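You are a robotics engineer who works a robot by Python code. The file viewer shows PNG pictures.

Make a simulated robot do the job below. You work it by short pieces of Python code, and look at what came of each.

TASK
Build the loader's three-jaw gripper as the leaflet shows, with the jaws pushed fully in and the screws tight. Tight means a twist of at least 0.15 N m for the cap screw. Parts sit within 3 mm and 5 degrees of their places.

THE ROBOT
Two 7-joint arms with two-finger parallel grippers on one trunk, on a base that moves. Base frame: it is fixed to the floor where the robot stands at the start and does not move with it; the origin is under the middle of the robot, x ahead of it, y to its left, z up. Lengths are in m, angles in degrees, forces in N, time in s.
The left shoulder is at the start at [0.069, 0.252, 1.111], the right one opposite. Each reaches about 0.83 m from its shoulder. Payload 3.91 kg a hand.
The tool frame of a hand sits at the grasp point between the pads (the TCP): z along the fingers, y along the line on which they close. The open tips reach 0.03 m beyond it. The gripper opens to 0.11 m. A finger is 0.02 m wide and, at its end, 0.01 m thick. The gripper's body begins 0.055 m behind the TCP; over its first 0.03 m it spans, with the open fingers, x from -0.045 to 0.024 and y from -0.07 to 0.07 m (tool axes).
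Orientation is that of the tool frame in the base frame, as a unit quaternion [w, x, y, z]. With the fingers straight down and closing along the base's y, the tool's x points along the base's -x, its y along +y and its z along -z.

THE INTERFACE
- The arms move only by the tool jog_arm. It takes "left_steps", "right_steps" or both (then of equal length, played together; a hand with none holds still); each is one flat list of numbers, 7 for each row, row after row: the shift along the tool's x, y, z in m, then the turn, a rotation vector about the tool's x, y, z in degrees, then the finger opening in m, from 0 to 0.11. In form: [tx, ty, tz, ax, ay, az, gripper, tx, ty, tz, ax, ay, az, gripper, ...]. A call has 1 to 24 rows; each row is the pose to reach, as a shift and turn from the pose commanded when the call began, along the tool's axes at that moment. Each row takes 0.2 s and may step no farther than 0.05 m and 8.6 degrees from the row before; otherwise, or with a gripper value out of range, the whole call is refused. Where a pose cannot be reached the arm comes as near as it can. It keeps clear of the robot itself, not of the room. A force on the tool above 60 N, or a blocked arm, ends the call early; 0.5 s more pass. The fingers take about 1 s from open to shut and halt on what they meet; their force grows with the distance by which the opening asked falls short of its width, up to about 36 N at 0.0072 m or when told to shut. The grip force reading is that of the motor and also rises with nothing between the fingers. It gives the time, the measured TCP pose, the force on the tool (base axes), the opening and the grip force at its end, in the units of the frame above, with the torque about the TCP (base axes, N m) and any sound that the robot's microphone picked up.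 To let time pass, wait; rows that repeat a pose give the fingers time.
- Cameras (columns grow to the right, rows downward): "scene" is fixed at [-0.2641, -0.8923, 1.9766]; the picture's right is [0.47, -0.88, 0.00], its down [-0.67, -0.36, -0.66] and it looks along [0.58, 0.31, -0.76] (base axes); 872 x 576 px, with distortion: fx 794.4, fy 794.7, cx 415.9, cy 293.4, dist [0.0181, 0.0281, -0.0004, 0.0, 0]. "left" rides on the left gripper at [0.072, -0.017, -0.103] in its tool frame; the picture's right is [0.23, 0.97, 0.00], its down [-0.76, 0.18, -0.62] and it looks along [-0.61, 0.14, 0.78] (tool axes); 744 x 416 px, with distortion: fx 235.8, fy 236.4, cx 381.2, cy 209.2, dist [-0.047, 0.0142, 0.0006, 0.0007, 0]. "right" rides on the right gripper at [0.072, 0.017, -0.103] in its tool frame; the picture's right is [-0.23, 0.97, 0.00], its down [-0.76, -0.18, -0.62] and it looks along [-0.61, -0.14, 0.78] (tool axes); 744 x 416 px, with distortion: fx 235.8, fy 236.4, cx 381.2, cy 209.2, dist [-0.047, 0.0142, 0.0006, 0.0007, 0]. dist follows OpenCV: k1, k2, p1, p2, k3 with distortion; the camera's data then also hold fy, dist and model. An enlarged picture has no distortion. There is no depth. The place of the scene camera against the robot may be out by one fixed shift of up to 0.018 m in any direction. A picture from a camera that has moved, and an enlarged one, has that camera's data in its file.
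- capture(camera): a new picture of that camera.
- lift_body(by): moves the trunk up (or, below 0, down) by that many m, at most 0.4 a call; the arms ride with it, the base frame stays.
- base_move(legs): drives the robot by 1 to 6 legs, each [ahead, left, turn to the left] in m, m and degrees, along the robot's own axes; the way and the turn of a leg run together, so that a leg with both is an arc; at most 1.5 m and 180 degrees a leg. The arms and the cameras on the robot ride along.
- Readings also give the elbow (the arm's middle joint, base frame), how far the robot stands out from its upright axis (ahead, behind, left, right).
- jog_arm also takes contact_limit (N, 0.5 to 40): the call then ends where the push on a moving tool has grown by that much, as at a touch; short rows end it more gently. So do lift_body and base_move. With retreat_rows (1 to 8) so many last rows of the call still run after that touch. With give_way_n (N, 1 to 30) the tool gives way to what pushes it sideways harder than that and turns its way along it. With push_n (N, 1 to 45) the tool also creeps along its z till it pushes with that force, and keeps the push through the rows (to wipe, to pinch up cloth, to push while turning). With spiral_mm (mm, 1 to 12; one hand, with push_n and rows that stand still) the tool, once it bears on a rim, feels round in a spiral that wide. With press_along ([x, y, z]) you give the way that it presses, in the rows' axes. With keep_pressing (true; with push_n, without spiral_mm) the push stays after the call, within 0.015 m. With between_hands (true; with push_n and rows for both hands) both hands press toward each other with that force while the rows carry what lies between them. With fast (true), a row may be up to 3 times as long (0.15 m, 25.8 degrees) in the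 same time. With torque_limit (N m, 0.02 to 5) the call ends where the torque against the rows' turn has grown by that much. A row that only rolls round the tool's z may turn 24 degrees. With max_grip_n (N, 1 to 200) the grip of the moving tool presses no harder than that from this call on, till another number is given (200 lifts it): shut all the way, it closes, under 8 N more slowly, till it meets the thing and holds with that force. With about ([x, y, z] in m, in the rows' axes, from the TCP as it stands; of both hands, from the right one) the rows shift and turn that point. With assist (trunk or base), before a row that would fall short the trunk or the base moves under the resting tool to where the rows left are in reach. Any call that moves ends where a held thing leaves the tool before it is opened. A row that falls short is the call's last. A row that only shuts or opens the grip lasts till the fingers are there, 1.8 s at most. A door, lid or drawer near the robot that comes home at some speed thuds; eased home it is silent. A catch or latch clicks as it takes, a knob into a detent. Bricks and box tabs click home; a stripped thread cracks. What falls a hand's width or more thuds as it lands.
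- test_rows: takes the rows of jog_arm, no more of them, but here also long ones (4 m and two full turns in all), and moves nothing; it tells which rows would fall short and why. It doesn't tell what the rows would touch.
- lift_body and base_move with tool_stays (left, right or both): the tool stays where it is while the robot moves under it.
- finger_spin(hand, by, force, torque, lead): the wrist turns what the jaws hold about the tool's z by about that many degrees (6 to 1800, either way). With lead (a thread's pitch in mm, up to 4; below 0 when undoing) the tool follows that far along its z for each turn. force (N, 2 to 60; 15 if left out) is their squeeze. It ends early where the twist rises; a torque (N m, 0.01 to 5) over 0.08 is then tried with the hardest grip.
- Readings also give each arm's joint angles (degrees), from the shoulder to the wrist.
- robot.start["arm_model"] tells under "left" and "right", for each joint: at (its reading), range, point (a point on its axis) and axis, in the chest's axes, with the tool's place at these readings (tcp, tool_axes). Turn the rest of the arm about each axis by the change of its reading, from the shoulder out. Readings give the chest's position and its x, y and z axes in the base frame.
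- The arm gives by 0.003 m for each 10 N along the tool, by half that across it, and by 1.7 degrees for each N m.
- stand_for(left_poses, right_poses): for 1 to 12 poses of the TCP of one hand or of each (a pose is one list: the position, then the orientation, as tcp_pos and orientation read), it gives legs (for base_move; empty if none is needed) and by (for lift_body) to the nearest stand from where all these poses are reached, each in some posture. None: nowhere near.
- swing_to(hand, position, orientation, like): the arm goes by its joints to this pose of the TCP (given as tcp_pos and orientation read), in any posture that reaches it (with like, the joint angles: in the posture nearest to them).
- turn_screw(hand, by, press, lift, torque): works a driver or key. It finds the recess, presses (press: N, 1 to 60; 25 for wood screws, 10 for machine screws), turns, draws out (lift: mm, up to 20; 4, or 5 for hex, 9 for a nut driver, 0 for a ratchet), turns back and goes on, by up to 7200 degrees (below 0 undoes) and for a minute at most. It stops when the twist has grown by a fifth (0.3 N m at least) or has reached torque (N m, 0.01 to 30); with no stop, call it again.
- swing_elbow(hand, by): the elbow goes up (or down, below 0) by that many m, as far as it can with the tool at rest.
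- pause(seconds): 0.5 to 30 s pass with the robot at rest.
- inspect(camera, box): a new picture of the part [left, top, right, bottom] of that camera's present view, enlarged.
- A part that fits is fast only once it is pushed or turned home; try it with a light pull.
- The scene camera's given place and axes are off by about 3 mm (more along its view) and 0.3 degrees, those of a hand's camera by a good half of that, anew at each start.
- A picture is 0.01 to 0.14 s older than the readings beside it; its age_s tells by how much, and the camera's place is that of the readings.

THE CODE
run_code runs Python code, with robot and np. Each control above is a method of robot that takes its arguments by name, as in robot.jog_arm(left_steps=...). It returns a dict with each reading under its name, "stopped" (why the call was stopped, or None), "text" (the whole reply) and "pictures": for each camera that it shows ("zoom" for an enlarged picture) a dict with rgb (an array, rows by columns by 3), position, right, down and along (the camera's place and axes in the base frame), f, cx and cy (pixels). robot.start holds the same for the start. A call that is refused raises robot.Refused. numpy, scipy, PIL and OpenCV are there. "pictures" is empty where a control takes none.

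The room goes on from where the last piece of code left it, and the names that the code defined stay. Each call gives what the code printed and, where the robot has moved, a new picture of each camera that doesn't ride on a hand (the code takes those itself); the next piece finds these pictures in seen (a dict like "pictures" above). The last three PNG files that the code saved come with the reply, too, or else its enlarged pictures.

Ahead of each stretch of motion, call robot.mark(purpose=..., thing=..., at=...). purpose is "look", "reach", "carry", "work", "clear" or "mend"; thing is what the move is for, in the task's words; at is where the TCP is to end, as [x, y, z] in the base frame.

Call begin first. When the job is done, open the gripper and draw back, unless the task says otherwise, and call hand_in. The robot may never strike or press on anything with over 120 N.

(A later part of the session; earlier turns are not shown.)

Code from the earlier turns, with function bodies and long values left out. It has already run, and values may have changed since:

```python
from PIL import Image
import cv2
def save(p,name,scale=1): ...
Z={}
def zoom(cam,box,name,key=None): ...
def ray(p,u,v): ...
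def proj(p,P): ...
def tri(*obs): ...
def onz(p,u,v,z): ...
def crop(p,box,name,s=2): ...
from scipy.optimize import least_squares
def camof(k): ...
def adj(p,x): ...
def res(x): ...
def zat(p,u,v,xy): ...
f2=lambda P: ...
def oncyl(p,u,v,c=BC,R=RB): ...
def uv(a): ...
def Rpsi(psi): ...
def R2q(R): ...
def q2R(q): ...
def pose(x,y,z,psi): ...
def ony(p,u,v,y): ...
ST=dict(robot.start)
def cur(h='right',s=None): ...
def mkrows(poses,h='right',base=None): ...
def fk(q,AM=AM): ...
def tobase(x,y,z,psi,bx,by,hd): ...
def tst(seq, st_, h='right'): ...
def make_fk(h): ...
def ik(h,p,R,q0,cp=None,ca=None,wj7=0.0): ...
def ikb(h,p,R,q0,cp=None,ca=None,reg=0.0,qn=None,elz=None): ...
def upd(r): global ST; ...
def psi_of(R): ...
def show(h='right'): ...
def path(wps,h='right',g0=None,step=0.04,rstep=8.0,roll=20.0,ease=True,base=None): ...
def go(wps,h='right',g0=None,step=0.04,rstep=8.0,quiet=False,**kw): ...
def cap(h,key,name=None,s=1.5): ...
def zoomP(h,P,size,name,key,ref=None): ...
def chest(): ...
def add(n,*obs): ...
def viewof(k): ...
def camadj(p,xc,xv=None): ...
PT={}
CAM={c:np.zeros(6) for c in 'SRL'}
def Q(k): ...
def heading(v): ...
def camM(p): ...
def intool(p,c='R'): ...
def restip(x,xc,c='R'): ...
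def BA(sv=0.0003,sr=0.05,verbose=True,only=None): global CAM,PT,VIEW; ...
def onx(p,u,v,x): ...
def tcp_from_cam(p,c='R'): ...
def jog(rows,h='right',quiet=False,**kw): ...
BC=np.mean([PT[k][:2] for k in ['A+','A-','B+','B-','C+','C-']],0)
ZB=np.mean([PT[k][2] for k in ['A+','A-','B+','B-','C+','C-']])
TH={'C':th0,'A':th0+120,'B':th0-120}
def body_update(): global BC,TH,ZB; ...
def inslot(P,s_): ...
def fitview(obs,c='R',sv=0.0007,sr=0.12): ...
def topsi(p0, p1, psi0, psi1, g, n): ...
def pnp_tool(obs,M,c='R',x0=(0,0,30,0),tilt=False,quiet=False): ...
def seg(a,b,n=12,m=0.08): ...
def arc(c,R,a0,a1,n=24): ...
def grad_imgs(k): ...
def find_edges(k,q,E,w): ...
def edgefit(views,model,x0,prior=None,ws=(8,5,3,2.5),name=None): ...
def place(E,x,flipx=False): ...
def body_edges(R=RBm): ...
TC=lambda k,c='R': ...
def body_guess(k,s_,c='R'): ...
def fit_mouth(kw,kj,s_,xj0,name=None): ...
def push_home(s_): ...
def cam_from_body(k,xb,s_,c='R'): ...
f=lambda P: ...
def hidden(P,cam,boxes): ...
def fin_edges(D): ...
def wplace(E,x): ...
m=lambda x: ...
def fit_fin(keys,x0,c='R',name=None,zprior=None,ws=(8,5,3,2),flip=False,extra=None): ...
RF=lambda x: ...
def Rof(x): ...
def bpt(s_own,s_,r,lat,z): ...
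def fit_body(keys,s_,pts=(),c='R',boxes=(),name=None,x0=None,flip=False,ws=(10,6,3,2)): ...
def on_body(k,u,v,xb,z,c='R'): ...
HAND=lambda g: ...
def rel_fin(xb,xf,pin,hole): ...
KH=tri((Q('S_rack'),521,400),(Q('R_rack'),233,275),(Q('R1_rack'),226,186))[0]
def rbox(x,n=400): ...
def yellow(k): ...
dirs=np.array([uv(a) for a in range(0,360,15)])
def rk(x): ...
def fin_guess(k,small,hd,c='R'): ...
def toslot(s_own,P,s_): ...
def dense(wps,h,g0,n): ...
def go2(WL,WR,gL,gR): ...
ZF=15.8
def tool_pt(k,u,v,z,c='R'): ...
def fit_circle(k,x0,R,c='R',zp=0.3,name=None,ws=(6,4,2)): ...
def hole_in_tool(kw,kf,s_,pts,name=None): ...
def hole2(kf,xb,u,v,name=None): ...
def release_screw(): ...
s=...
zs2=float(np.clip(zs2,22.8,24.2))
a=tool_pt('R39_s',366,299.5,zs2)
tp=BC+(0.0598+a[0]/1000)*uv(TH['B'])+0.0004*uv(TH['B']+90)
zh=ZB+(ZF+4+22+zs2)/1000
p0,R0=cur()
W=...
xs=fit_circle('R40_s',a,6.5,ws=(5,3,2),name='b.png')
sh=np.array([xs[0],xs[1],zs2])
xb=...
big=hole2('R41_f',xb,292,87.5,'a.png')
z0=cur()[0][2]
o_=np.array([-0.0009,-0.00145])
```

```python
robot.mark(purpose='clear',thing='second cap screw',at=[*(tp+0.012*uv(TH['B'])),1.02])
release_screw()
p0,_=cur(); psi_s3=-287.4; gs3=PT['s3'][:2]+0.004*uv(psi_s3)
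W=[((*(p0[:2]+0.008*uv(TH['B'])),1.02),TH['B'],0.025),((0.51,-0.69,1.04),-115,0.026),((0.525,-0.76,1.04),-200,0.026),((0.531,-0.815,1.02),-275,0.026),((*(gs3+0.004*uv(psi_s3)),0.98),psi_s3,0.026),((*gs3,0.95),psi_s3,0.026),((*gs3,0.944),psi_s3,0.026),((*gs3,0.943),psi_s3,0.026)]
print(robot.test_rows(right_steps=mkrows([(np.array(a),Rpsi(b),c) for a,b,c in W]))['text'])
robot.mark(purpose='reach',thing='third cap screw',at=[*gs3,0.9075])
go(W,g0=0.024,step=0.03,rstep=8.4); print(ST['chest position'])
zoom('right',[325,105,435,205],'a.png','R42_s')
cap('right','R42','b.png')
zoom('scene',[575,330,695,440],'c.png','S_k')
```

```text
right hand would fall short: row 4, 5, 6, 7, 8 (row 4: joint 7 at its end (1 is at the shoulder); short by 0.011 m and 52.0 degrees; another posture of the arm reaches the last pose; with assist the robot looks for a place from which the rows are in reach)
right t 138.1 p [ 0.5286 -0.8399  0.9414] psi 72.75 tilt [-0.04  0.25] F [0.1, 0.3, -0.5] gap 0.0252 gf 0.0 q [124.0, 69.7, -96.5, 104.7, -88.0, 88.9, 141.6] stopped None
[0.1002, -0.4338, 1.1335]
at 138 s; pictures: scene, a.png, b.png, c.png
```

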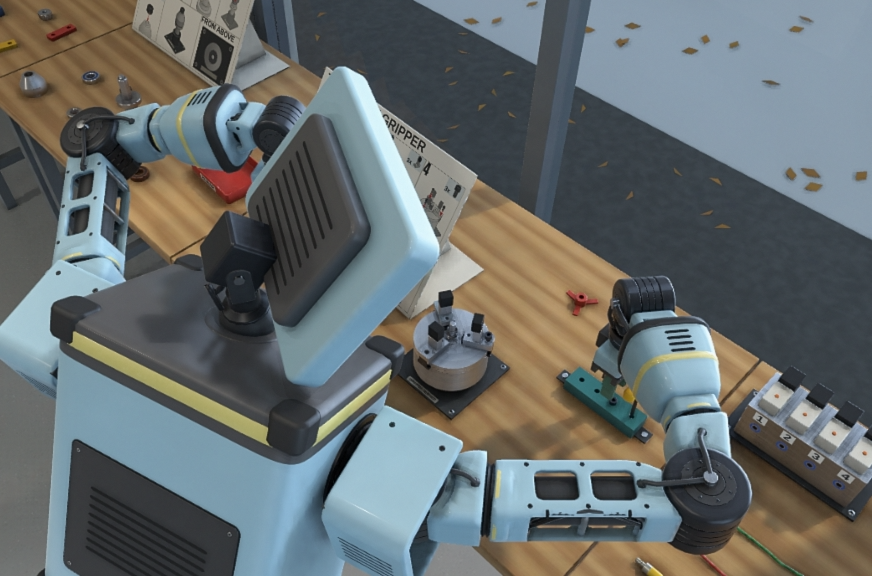

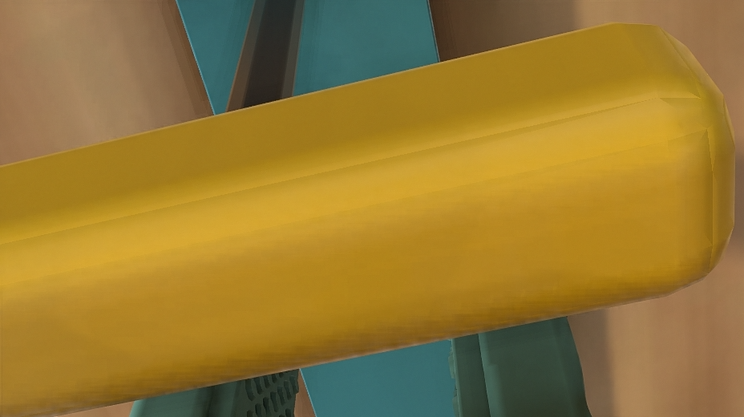

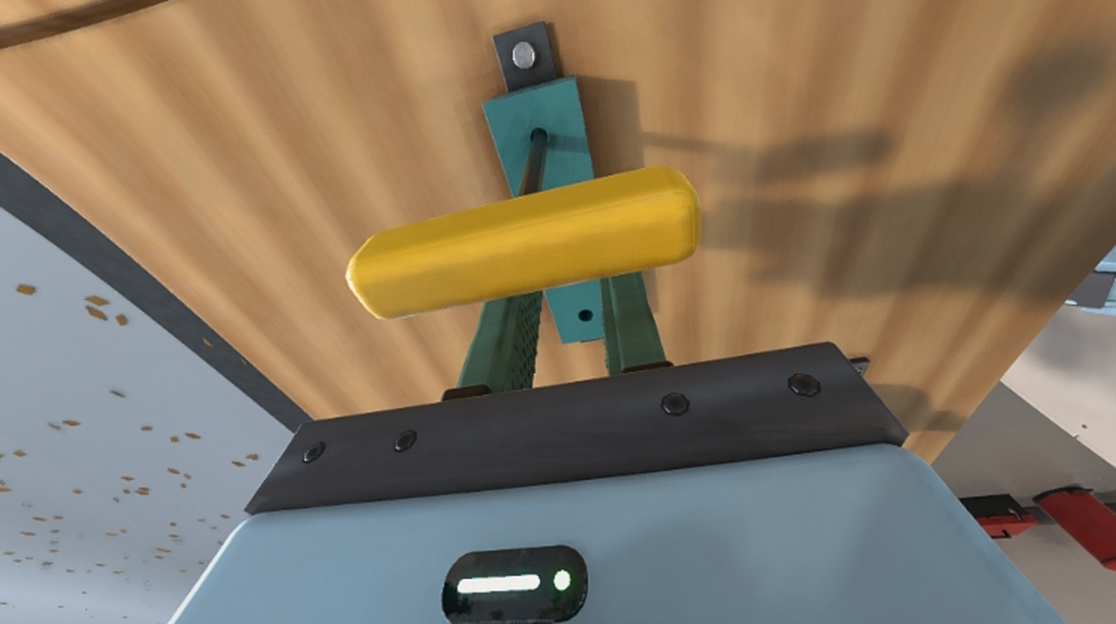

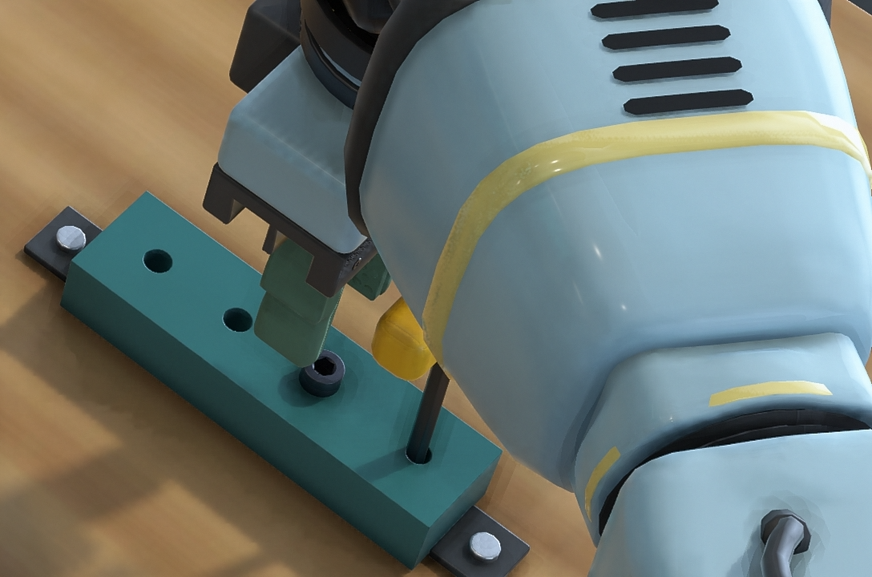

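```python
zoom('right',[305,10,415,130],'a.png','R42_end')
zoom('right',[350,180,430,240],'b.png','R42_h1')
Z['R42']['h']='right'
o=yellow('R42'); qk=TC('R42')[1]
def rk2(x):
    P=rbox([79.3,18.2,21.7,0,90+x[3],0,0,6.5])*[1,1,-1]+np.array(x[:3])/1000
    return (proj(qk,P)@dirs.T).max(0)-(o@dirs.T).max(0)-0.5
s=least_squares(rk2,[38,0,-38,0],loss='soft_l1'); print('handle top centre in tool',s.x,np.abs(s.fun).mean())
t,R=tcp_from_cam(Z['R42_end']); print('s3 in tool by readings',R.T@(PT['s3']-t)*1000)
print(proj(camadj(Z['R42_end'],CAM['R']),np.array([PT['rk1'],KH])),proj(camadj(Z['R42_h1'],CAM['R']),PT['s1']-[0,0,0.008]))
```

```text
handle top centre in tool [ 41.119   -1.0316 -38.1663   0.1344] 0.5053749542624292
s3 in tool by readings [ 6.3394 -3.601  57.4576]
[[446.5976 162.374 ]
 [368.4513 292.0816]] [[367.6026 217.2923]]
at 138 s; pictures: a.png, b.png
```

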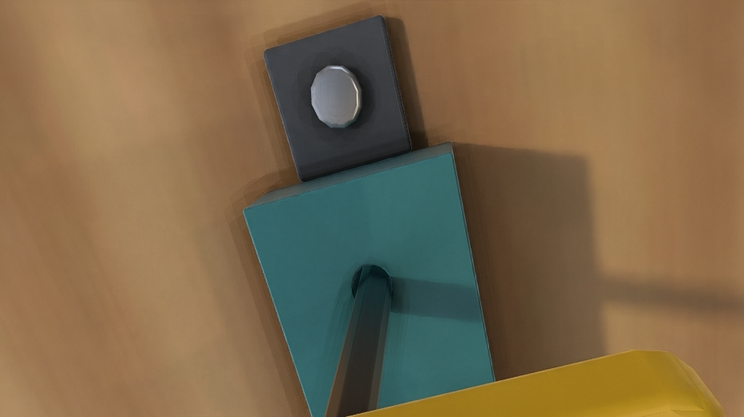

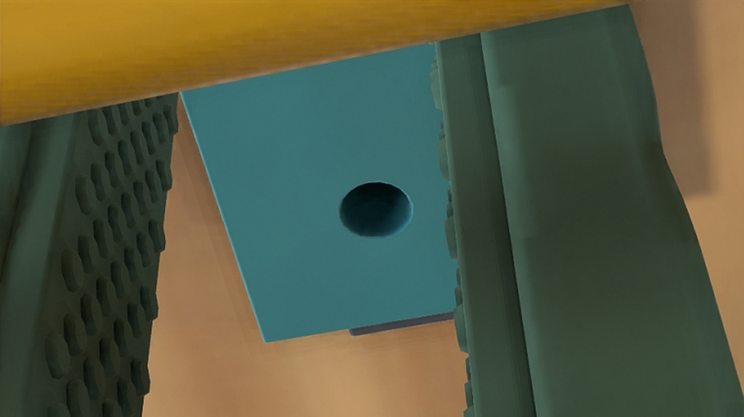

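```python
VIEW['R42']=fitview([('R42_end',452,154,PT['rk1']),('R42_end',372,285,KH),('R42_h1',376,209.5,np.r_[PT['s1'][:2],PT['rk1'][2]])],sv=0.001)
q=Q('R42_end'); qt=TC('R42_end')[1]; Rw=camM(q)@camM(qt).T; t=q['position']-Rw@qt['position']; a=Rw.T@(PT['s3']-t)*1000; print(a)
d=(a-np.array([3.8,0,23.6]))/1000; print(d)
r=jog([[d[0],d[1],d[2]*f_,0,0,0,g] for f_,g in [(0.3,0.026),(0.6,0.025),(0.85,0.024),(1,0.023),(1,0.023)]],contact_limit=5)
zoom('right',[325,105,435,205],'a.png','R43_s')
cap('right','R43','b.png')
```

```text
view [-0.78  0.77  0.87 -0.05 -0.07  0.03] res [-0.5 -0.1  0.9  0.2 -0.4  0. ]
[ 7.3572 -2.3815 57.3165]
[ 0.0036 -0.0024  0.0337]
right t 139.9 p [ 0.5289 -0.8443  0.9071] psi 72.75 tilt [0.12 0.23] F [-0.8, 0.7, 0.0] gap 0.0234 gf 0.2 q [120.0, 69.6, -97.6, 103.9, -90.4, 84.6, 141.0] stopped None
at 140 s; pictures: scene, a.png, b.png
```

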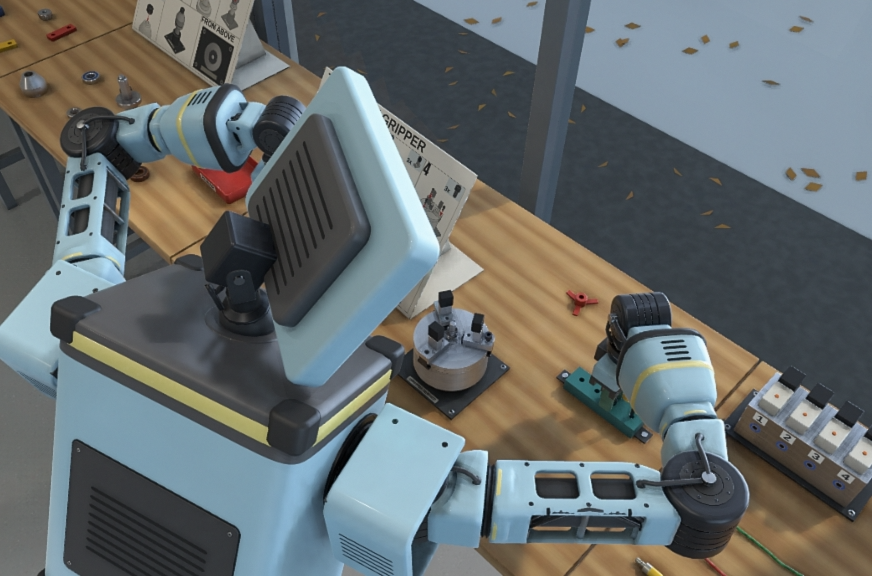

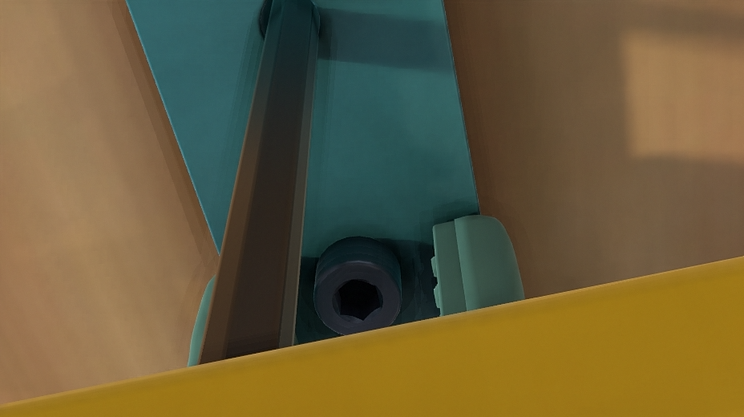

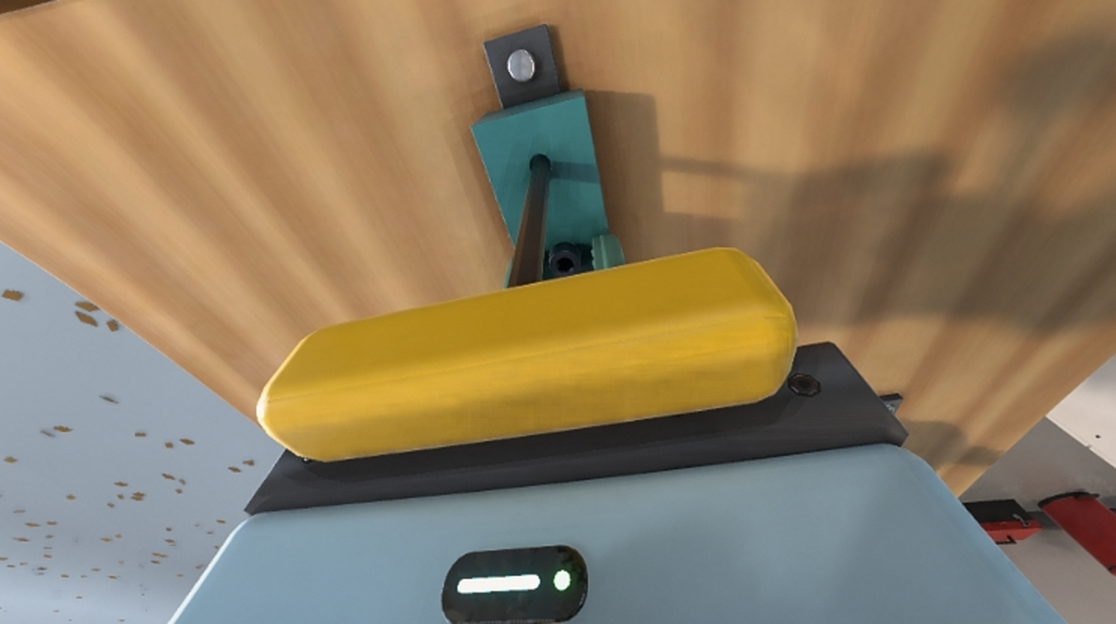

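```python
zs3=23.4; a=tool_pt('R43_s',358.5,298.5,zs3); print(a)
jog([[0,a[1]/1000,0,0,0,0,0.016],[0,a[1]/1000,0,0,0,0,0.0]])
zoom('right',[325,105,435,205],'c.png','R44_s')
tp=BC+(0.0598+a[0]/1000)*uv(TH['A'])-0.0002*uv(TH['A']+90); zh=ZB+(ZF+4+22+zs3)/1000; pa=TH['A']-360
robot.mark(purpose='carry',thing='third cap screw',at=[*tp,zh-0.014])
p0,R0=cur()
W=[((p0[0],p0[1],p0[2]+0.004),R0,0),((p0[0],p0[1],p0[2]+0.012),R0,0),((p0[0],p0[1],p0[2]+0.024),R0,0),((p0[0]+0.003,p0[1]+0.022,0.965),-287,0),((0.49,-0.74,1.02),-260,0),((0.415,-0.63,1.045),-215,0),((*(tp+0.016*uv(TH['A'])),1.032),pa,0),((*(tp+0.003*uv(TH['A'])),zh+0.011),pa,0),((*tp,zh+0.003),pa,0),((*tp,zh),pa,0),((*tp,zh),pa,0)]
print(robot.test_rows(right_steps=mkrows([(np.array(a_),Rpsi(b) if np.ndim(b)==0 else b,c) for a_,b,c in W]))['text'])
go(W,g0=0,step=0.03); print(ST['chest position'])
zoom('right',[335,90,435,200],'a.png','R45_f')
zoom('right',[220,10,520,220],'b.png','R45_wide')
p=cap('left','L10'); zoomP('left',[*(BC+0.06*uv(TH['A'])),0.965],70,'c.png','L10_h',p)
```

```text
[ 4.4968 -0.0561 23.4   ]
right t 140.6 p [ 0.5293 -0.845   0.9073] psi 72.75 tilt [0.12 0.23] F [-0.2, 0.4, 1.4] gap 0.0117 gf 36.1 q [120.0, 69.8, -97.5, 103.8, -90.4, 84.6, 140.8] stopped None
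every row is in reach
right t 145.3 p [ 0.4175 -0.5495  1.0062] psi 162.39 tilt [-0.26 -0.19] F [0.4, -0.5, -0.6] gap 0.0117 gf 35.9 q [125.7, 35.2, -87.5, 127.4, -79.8, 91.9, 109.8] stopped None
[0.0998, -0.4339, 1.1457]
at 145 s; pictures: scene, a.png, b.png, c.png
```

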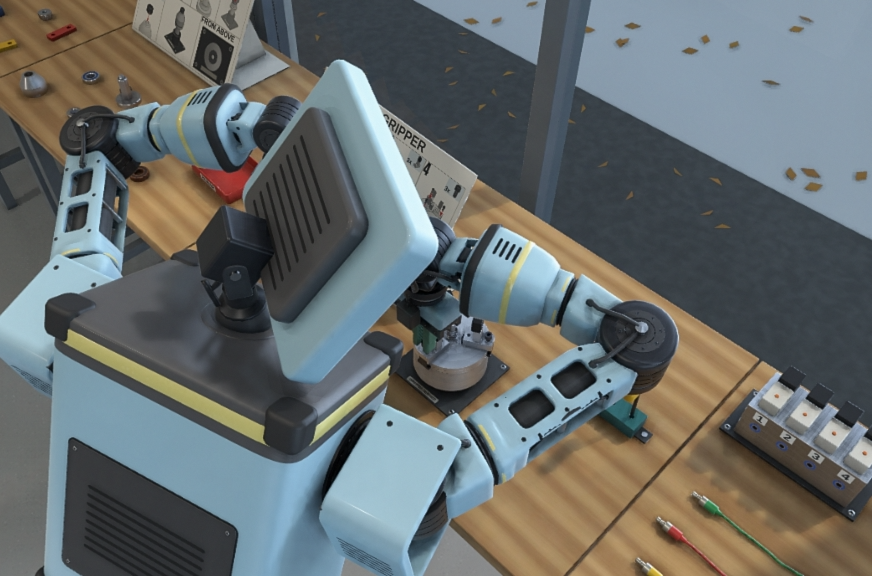

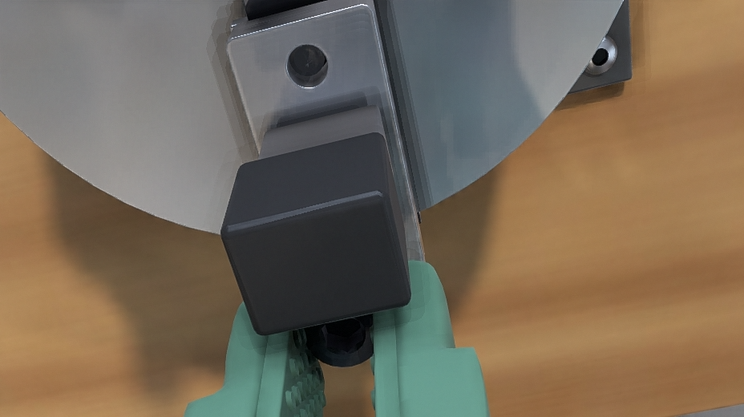

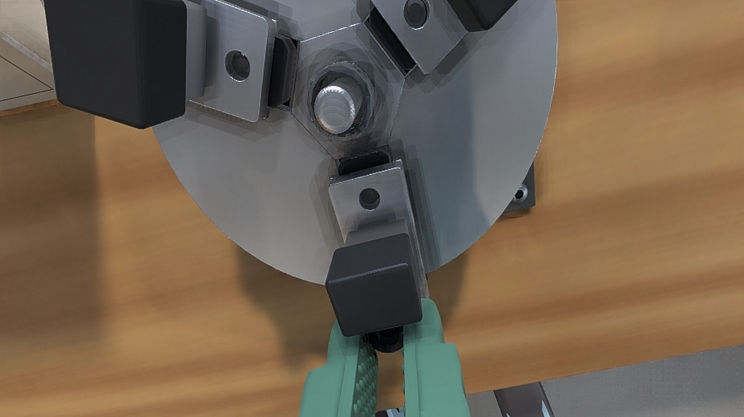

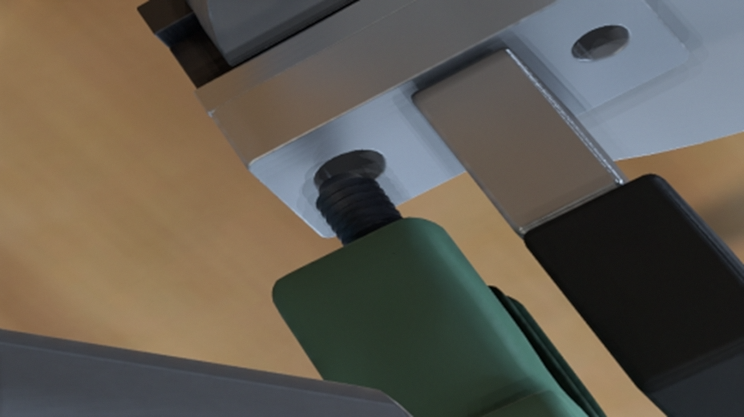

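```python
xs=fit_circle('R44_s',[4.0,0,zs3],6.5,ws=(6,3,2),name='c.png'); sh=np.array([xs[0],xs[1],zs3]); print(sh)
xb=fit_body(['R45_wide','R45_f'],'A',[('R45_wide',237.5,66,bpt('A','C',28.2,-0.2,ZF)),('R45_wide',416,13,bpt('A','B',28.0,0.2,ZF))],boxes=HAND(14),ws=(10,5,3,2))
big=hole2('R45_f',xb,307.5,66.5,'a.png'); print('offset',big[:2]-sh[:2],'tip above hole',big[2]-sh[2]-22)
q,t,Rw=cam_from_body('R45_f',xb,'A'); Hw=t+Rw@big/1000; Tw=t+Rw@(sh+[0,0,22])/1000
ql=camadj(Z['L10_h'],CAM['L']); off=np.array([350,170])-proj(ql,Hw)[0]; print('L offset',off)
im=np.ascontiguousarray(Z['L10_h']['rgb']).astype(np.uint8).copy()
for c_,R_,col in [(Hw,0.0044,(0,255,0)),(Tw,0.004,(255,0,0)),(Tw+[0,0,0.007],0.004,(255,255,0))]:
    for P in proj(ql,arc(c_,R_,0,350,36)[:,:3])+off: cv2.circle(im,(int(P[0]),int(P[1])),1,col,-1)
Image.fromarray(im).save('b.png')
```

```text
fit [ 3.54 -0.07] n 27 med|r| 0.47
[ 3.5421 -0.0733 23.4   ]
fit [65.43  1.39 65.49  0.32  0.01  0.01] n 168 med|r| 0.11
  pts res [ 2.7 -1.8 -0.1 -0.1]
fit [38.53  2.34 -0.57] n 68 med|r| 0.38
small in body [-27.0336   1.0052  15.8   ] picked [38.3875  2.2518 49.6986] yaws -0.5699017447148816 0.317186044304781 big hole in tool [ 5.4608  2.3711 49.6986]
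offset [1.9187 2.4444] tip above hole 4.2985674129824645
L offset [13.3449 -2.3723]
at 145 s; pictures: c.png, a.png, b.png
```

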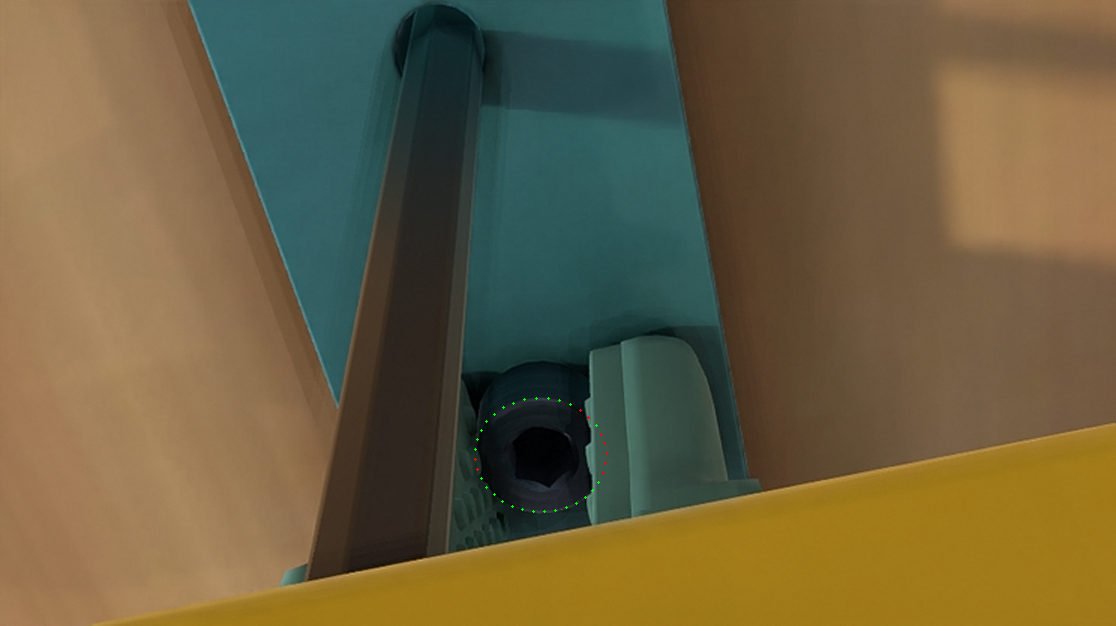

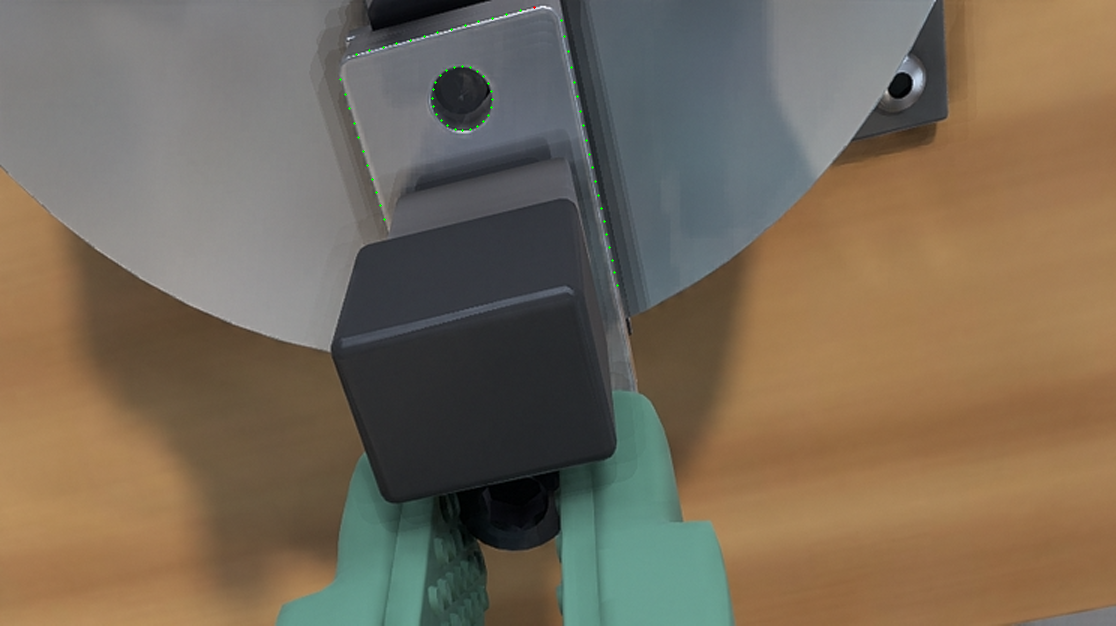

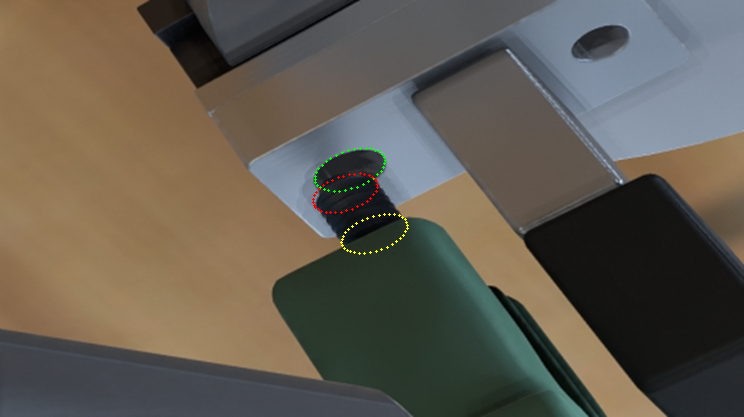

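```python
z0=cur()[0][2]; o_=np.array([0.0018,0.00245])
r=jog([[o_[0],o_[1],z,0,0,0,0] for z in (0.0005,0.002,0.0035,0.005,0.0065,0.009,0.012,0.0145,0.0165,0.0185,0.0205)],contact_limit=5); print('sank',z0-cur()[0][2],ST['chest position'])
p=cap('left','L11'); zoomP('left',[*(BC+0.06*uv(TH['A'])),0.965],70,'c.png','L11_h',p)
```

```text
right t 147.9 p [ 0.4201 -0.551   0.9933] psi 162.39 tilt [-0.26 -0.19] F [0.2, -0.4, 0.1] gap 0.0117 gf 36.2 q [124.2, 35.8, -88.4, 128.0, -82.0, 91.3, 109.6] stopped stopped in row 10 (right hand): the force on the tool changed by as much as was asked; the commanded pose now lies on the row's line, as far along as the tool got
sank 0.012900000000000023 [0.0997, -0.4337, 1.1457]
at 148 s; pictures: scene, c.png
```

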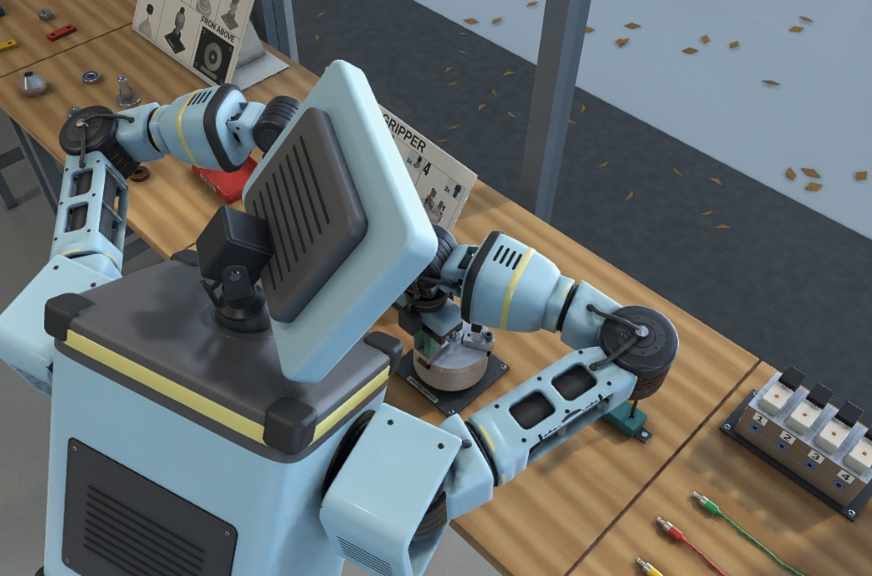

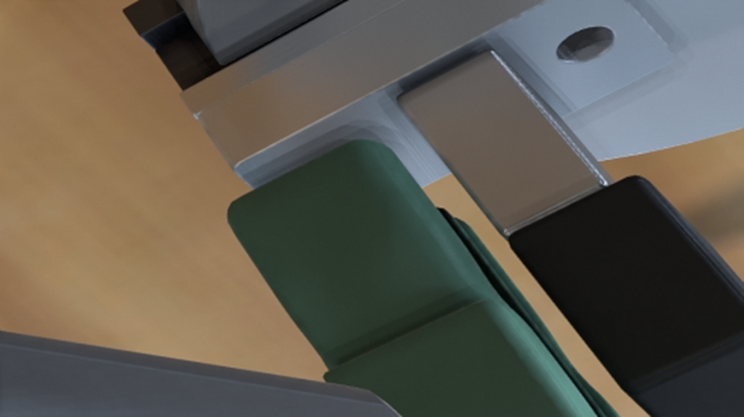

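```python
robot.mark(purpose='clear',thing='third cap screw',at=[*(tp+0.012*uv(TH['A'])),1.04])
release_screw()
p0,_=cur(); pk=-197.4; gk=KH[:2]+np.array([-0.0005,0.003])
W=[((*(p0[:2]+0.006*uv(TH['A'])),1.04),pa,0.026),((0.425,-0.63,1.062),pk,0.036),((0.50,-0.83,1.05),pk,0.042),((*gk,1.032),pk,0.042),((*gk,1.024),pk,0.042),((*gk,1.023),pk,0.042)]
print(robot.test_rows(right_steps=mkrows([(np.array(a_),Rpsi(b),c) for a_,b,c in W]))['text'])
robot.mark(purpose='reach',thing='hex key',at=[*KH[:2],0.972])
go(W,g0=0.024,step=0.03); print(ST['chest position'])
cap('right','R46','a.png')
zoom('right',[290,50,470,240],'b.png','R46_k')
zoom('scene',[400,280,520,360],'c.png','S_3s')
```

```text
every row is in reach
right t 152.8 p [ 0.5168 -0.8776  1.0195] psi 162.39 tilt [ 0.23 -0.04] F [1.5, 0.0, 0.0] gap 0.0419 gf 0.1 q [118.5, 72.9, -79.1, 101.5, -86.9, 102.0, 46.1] stopped None
[0.0997, -0.4336, 1.1457]
at 153 s; pictures: scene, a.png, b.png, c.png
```

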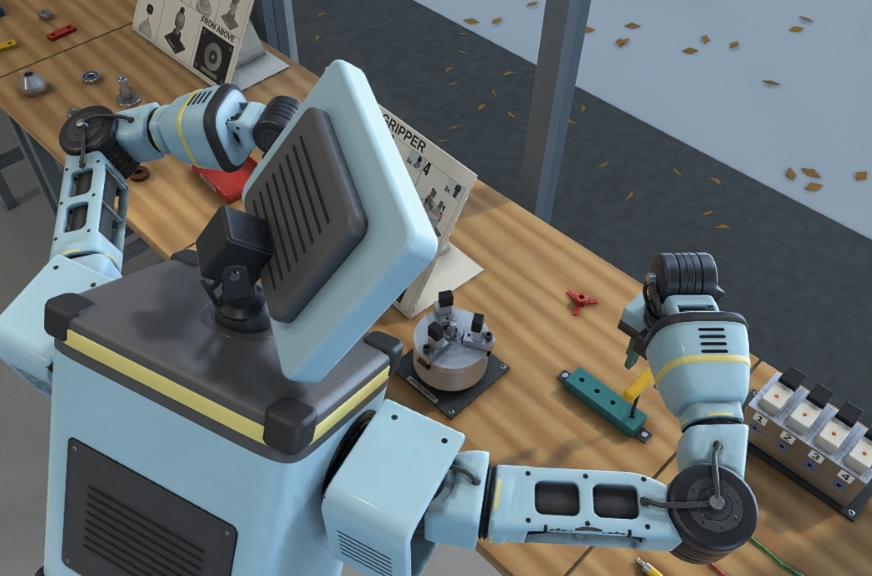

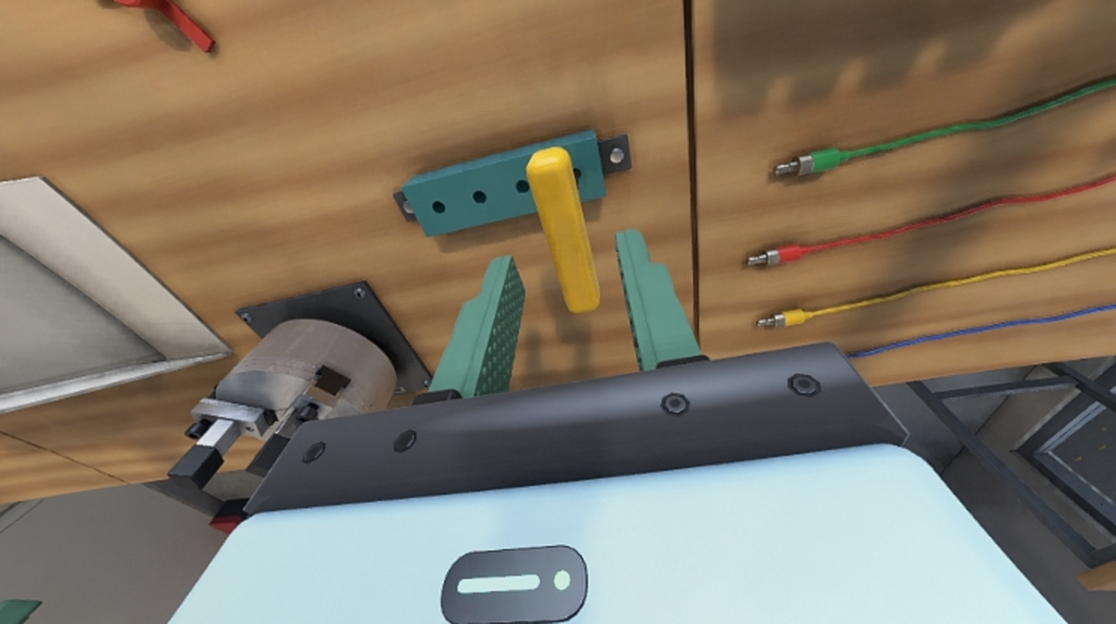

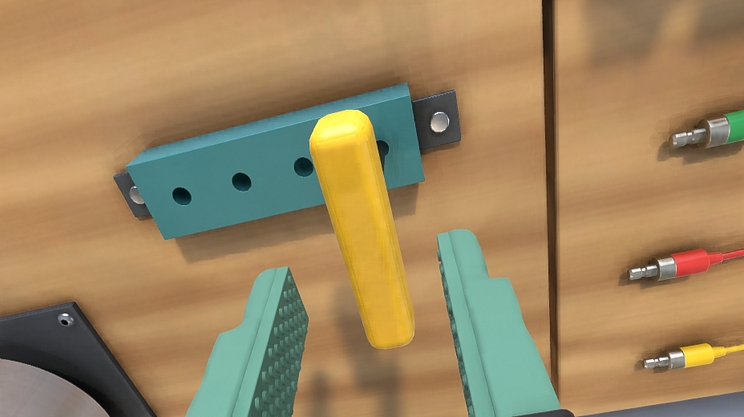

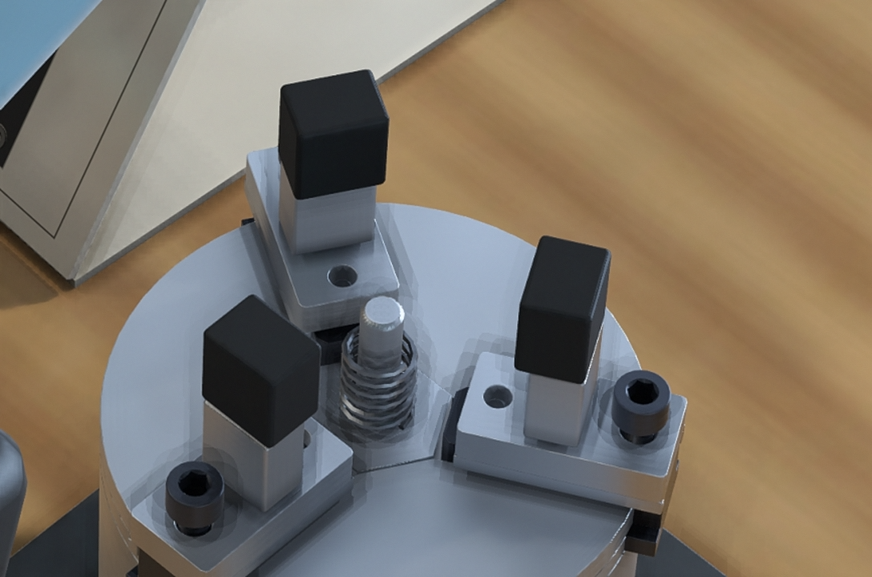

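```python
def yellow2(k):
    im=np.asarray(Z[k]['rgb']).astype(int); m=((im[...,0]-im[...,2]>125)&(im[...,1]-im[...,2]>90)|((im[...,0]>238)&(im[...,1]>205))).astype(np.uint8); m=cv2.morphologyEx(m,cv2.MORPH_OPEN,np.ones((3,3)))
    n,lab,st,_=cv2.connectedComponentsWithStats(m); i=1+st[1:,4].argmax(); return np.argwhere(lab==i)[:,::-1].astype(float)
o=yellow2('R46_k'); qk=TC('R46_k')[1]
def rk3(x):
    P=rbox([79.3,18.2,21.7,0,x[3],0,0,6.5])*[1,1,-1]+np.array(x[:3])/1000
    return (proj(qk,P)@dirs.T).max(0)-(o@dirs.T).max(0)-0.5
s=least_squares(rk3,[0,0,40,0],loss='soft_l1'); hk=s.x; print('handle top centre in tool',s.x,np.abs(s.fun).mean())
zr=PT['rk1'][2]
VIEW['R46']=fitview([('R46_k',182,196.5,np.r_[PT['s1'][:2],zr]),('R46_k',242,182,np.r_[PT['s2'][:2],zr]),('R46_k',303.5,167,np.r_[PT['s3'][:2],zr]),('R46_k',424,181,PT['rk1']),('R46_k',165,240,PT['rk2'])],sv=0.001)
q=Q('R46_k'); Rw=camM(q)@camM(qk).T; t=q['position']-Rw@qk['position']; hole_t=Rw.T@(KH-t)*1000; print('hole in tool',hole_t,'tcp',t,psi_of(Rw), 'handle world',t+Rw@hk[:3]/1000)
```

```text
handle top centre in tool [ 2.3911  0.0792 40.6424  0.1473] 0.41886905821757053
view [ 0.27 -0.11  0.31  0.01  0.01  0.05] res [ 0.1 -0.1  0.   0.2  0.3  0.5 -0.2  0.1 -0.2 -0.7]
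hole in tool [  2.5686   5.1666 144.681 ] tcp [ 0.5154 -0.8767  1.0211] 162.50469867597607 handle world [ 0.5177 -0.8774  0.9804]
at 153 s; pictures: none, as the robot has not moved
```

```python
d=np.array([0.0024,0.0048,0.0496])
r=jog([[d[0],d[1]*0.5,0.014,0,0,0.15,0.042],[d[0],d[1]*0.7,0.03,0,0,0.15,0.042],[d[0],d[1],0.043,0,0,0.15,0.040],[d[0],d[1],d[2],0,0,0.15,0.036],[d[0],d[1],d[2],0,0,0.15,0.028],[d[0],d[1],d[2],0,0,0.15,0.0]])
zoom('right',[290,50,470,290],'a.png','R47_k'); KG=cur(); print(tcp_from_cam(Z['R47_k'])[0])
robot.mark(purpose='carry',thing='hex key',at=[*(BC+0.061*uv(TH['B'])),1.09])
r=jog([[0,0,-z,0,0,0,0] for z in (0.004,0.012,0.025,0.04,0.055)])
zoom('right',[290,50,470,290],'b.png','R48_k')
zoom('scene',[590,330,700,430],'c.png','S_k2')
```

```text
right t 154.7 p [ 0.5161 -0.8836  0.9712] psi 162.39 tilt [ 0.11 -0.02] F [0.4, -0.5, 0.5] gap 0.0177 gf 35.8 q [112.9, 74.2, -80.8, 102.1, -89.9, 95.3, 45.1] stopped None
[ 0.517  -0.8838  0.9705]
right t 156.2 p [ 0.5171 -0.8849  1.0274] psi 162.39 tilt [ 0.11 -0.02] F [0.2, 0.4, -0.2] gap 0.0177 gf 36.1 q [117.5, 73.0, -76.8, 100.7, -87.1, 103.5, 45.2] stopped None
at 156 s; pictures: scene, a.png, b.png, c.png
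```

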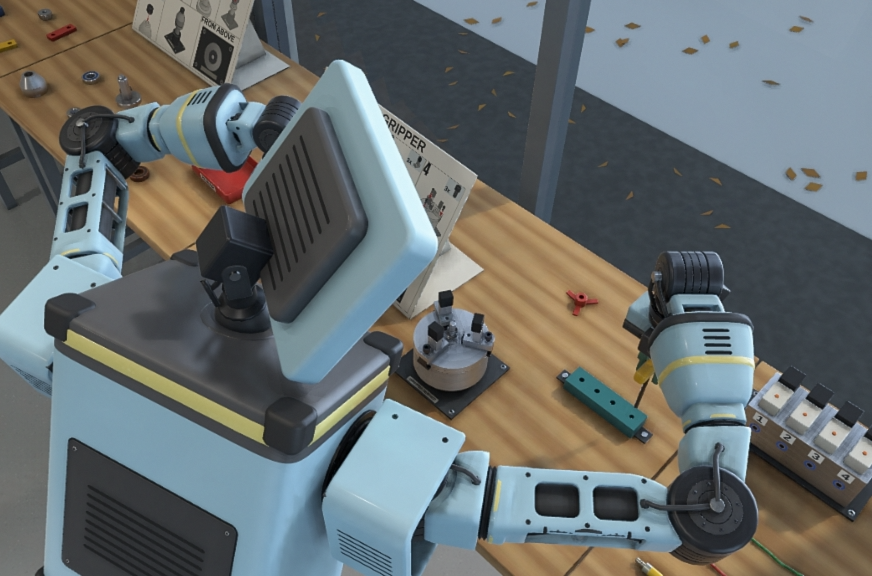

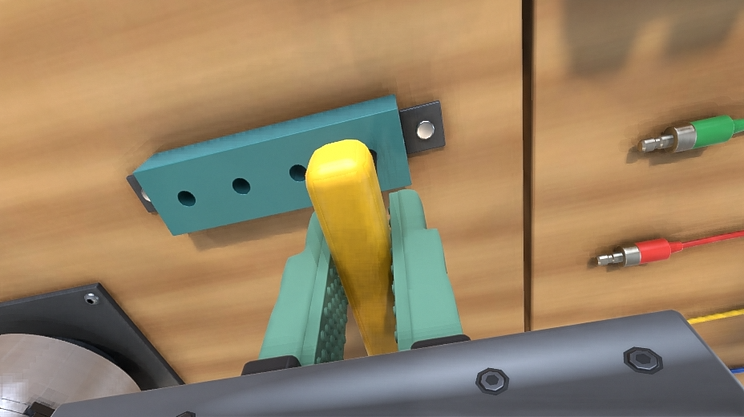

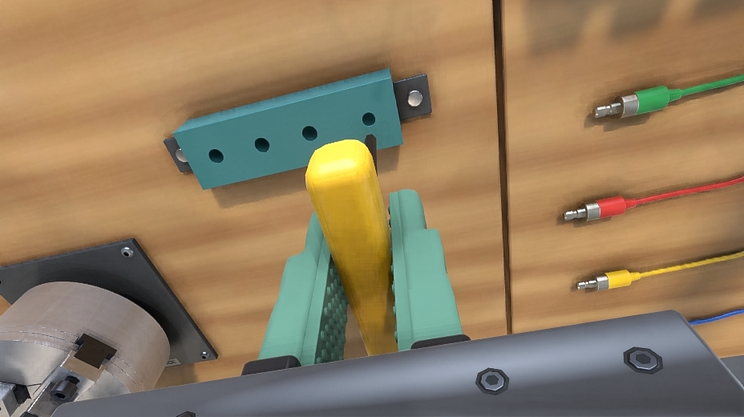

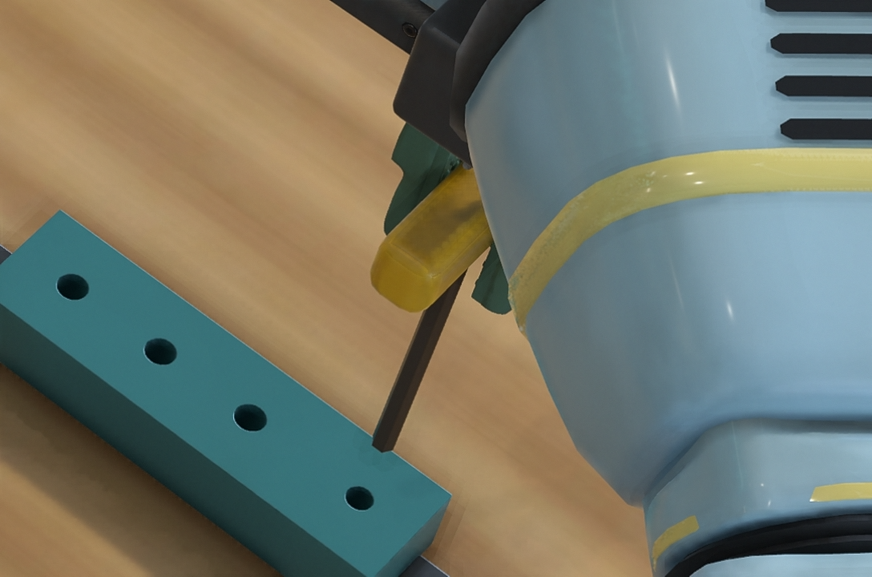

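```python
zoom('right',[350,100,410,150],'a.png','R48_tip')
VIEW['R48']=fitview([('R48_k',216.5,156,np.r_[PT['s1'][:2],zr]),('R48_k',262.5,144.5,np.r_[PT['s2'][:2],zr]),('R48_k',309.5,133,np.r_[PT['s3'][:2],zr]),('R48_k',369,119,KH),('R48_k',402,144.5,PT['rk1']),('R48_k',203,189,PT['rk2'])],sv=0.001)
q=Q('R48_k'); qk=TC('R48_k')[1]; Rw=camM(q)@camM(qk).T; t=q['position']-Rw@qk['position']
print(proj(Q('S_k2'),KH))
X,e_=tri((q,370,139),(Q('S_k2'),383,443)); print(X,e_,'tip in tool',Rw.T@(X-t)*1000,'tcp',t)
print(proj(Q('R48_tip'),X))
```

```text
view [ 0.74  0.67  0.27 -0.04  0.05  0.  ] res [-0.3 -0.3 -0.2  0.3  0.3  0.4 -0.2  0.7  0.5 -0.8  0.3 -0.1]
[[359.1494 498.7819]]
[ 0.515  -0.8826  0.9075] [np.float64(0.1), np.float64(0.1)] tip in tool [  0.0994  -0.6515 120.672 ] tcp [ 0.5148 -0.8835  1.0282]
[[361.9426 234.5476]]
at 156 s; pictures: a.png
```

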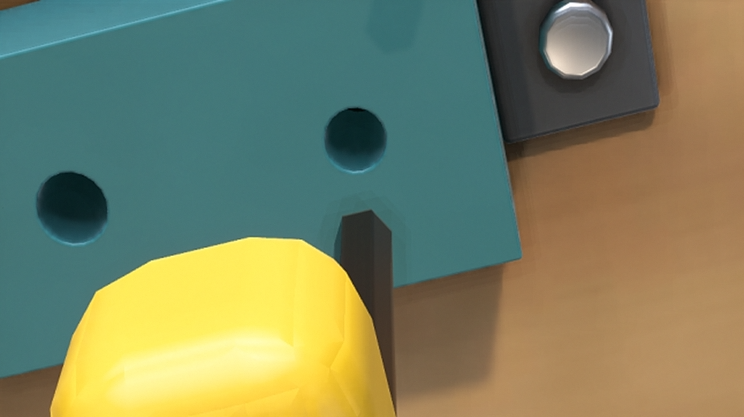

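```python
KT=np.array([0.0,-0.4,120.7]); ZH=27.8
HD={'B':onz(Q('S_3s'),643,388,ZB+ZH/1000),'A':onz(Q('S_3s'),196,478,ZB+ZH/1000)}
print(inslot(HD['B'],'B'),inslot(HD['A'],'A'),'small C',inslot(onz(Q('S_3s'),342.5,275,ZB+ZF/1000),'C'),'small B',inslot(onz(Q('S_3s'),498,396,ZB+ZF/1000),'B'))
pk=-125; tp=HD['B'][:2]-(Rpsi(pk)@KT/1000)[:2]; zk=ZB+(ZH+6.5+KT[2])/1000
W=[((0.515,-0.85,1.07),-190,0),((0.505,-0.74,1.115),-152,0),((*(tp+0.02*uv(TH['B'])),1.118),-128,0),((*(tp+0.003*uv(TH['B'])),zk+0.010),pk,0),((*tp,zk+0.003),pk,0),((*tp,zk),pk,0),((*tp,zk),pk,0)]
print(robot.test_rows(right_steps=mkrows([(np.array(a_),Rpsi(b),c) for a_,b,c in W]))['text'])
go(W,g0=0,step=0.028); print(ST['chest position'])
zoom('right',[335,85,435,175],'a.png','R49_f')
zoom('right',[250,20,500,200],'b.png','R49_wide')
zoom('scene',[440,290,540,357],'c.png','S_kB')
```

```text
[60.48  2.17 27.8 ] [58.34 -1.53 27.8 ] small C [29.54  0.18 15.8 ] small B [27.92  0.41 15.8 ]
every row is in reach
right t 159.2 p [ 0.4925 -0.6273  1.0961] psi -125.08 tilt [-0.21  0.15] F [-0.7, -0.3, -0.4] gap 0.0177 gf 36.4 q [121.5, 41.7, -68.7, 111.3, -77.2, 111.4, 17.4] stopped None
[0.0998, -0.4337, 1.1457]
at 159 s; pictures: scene, a.png, b.png, c.png
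```

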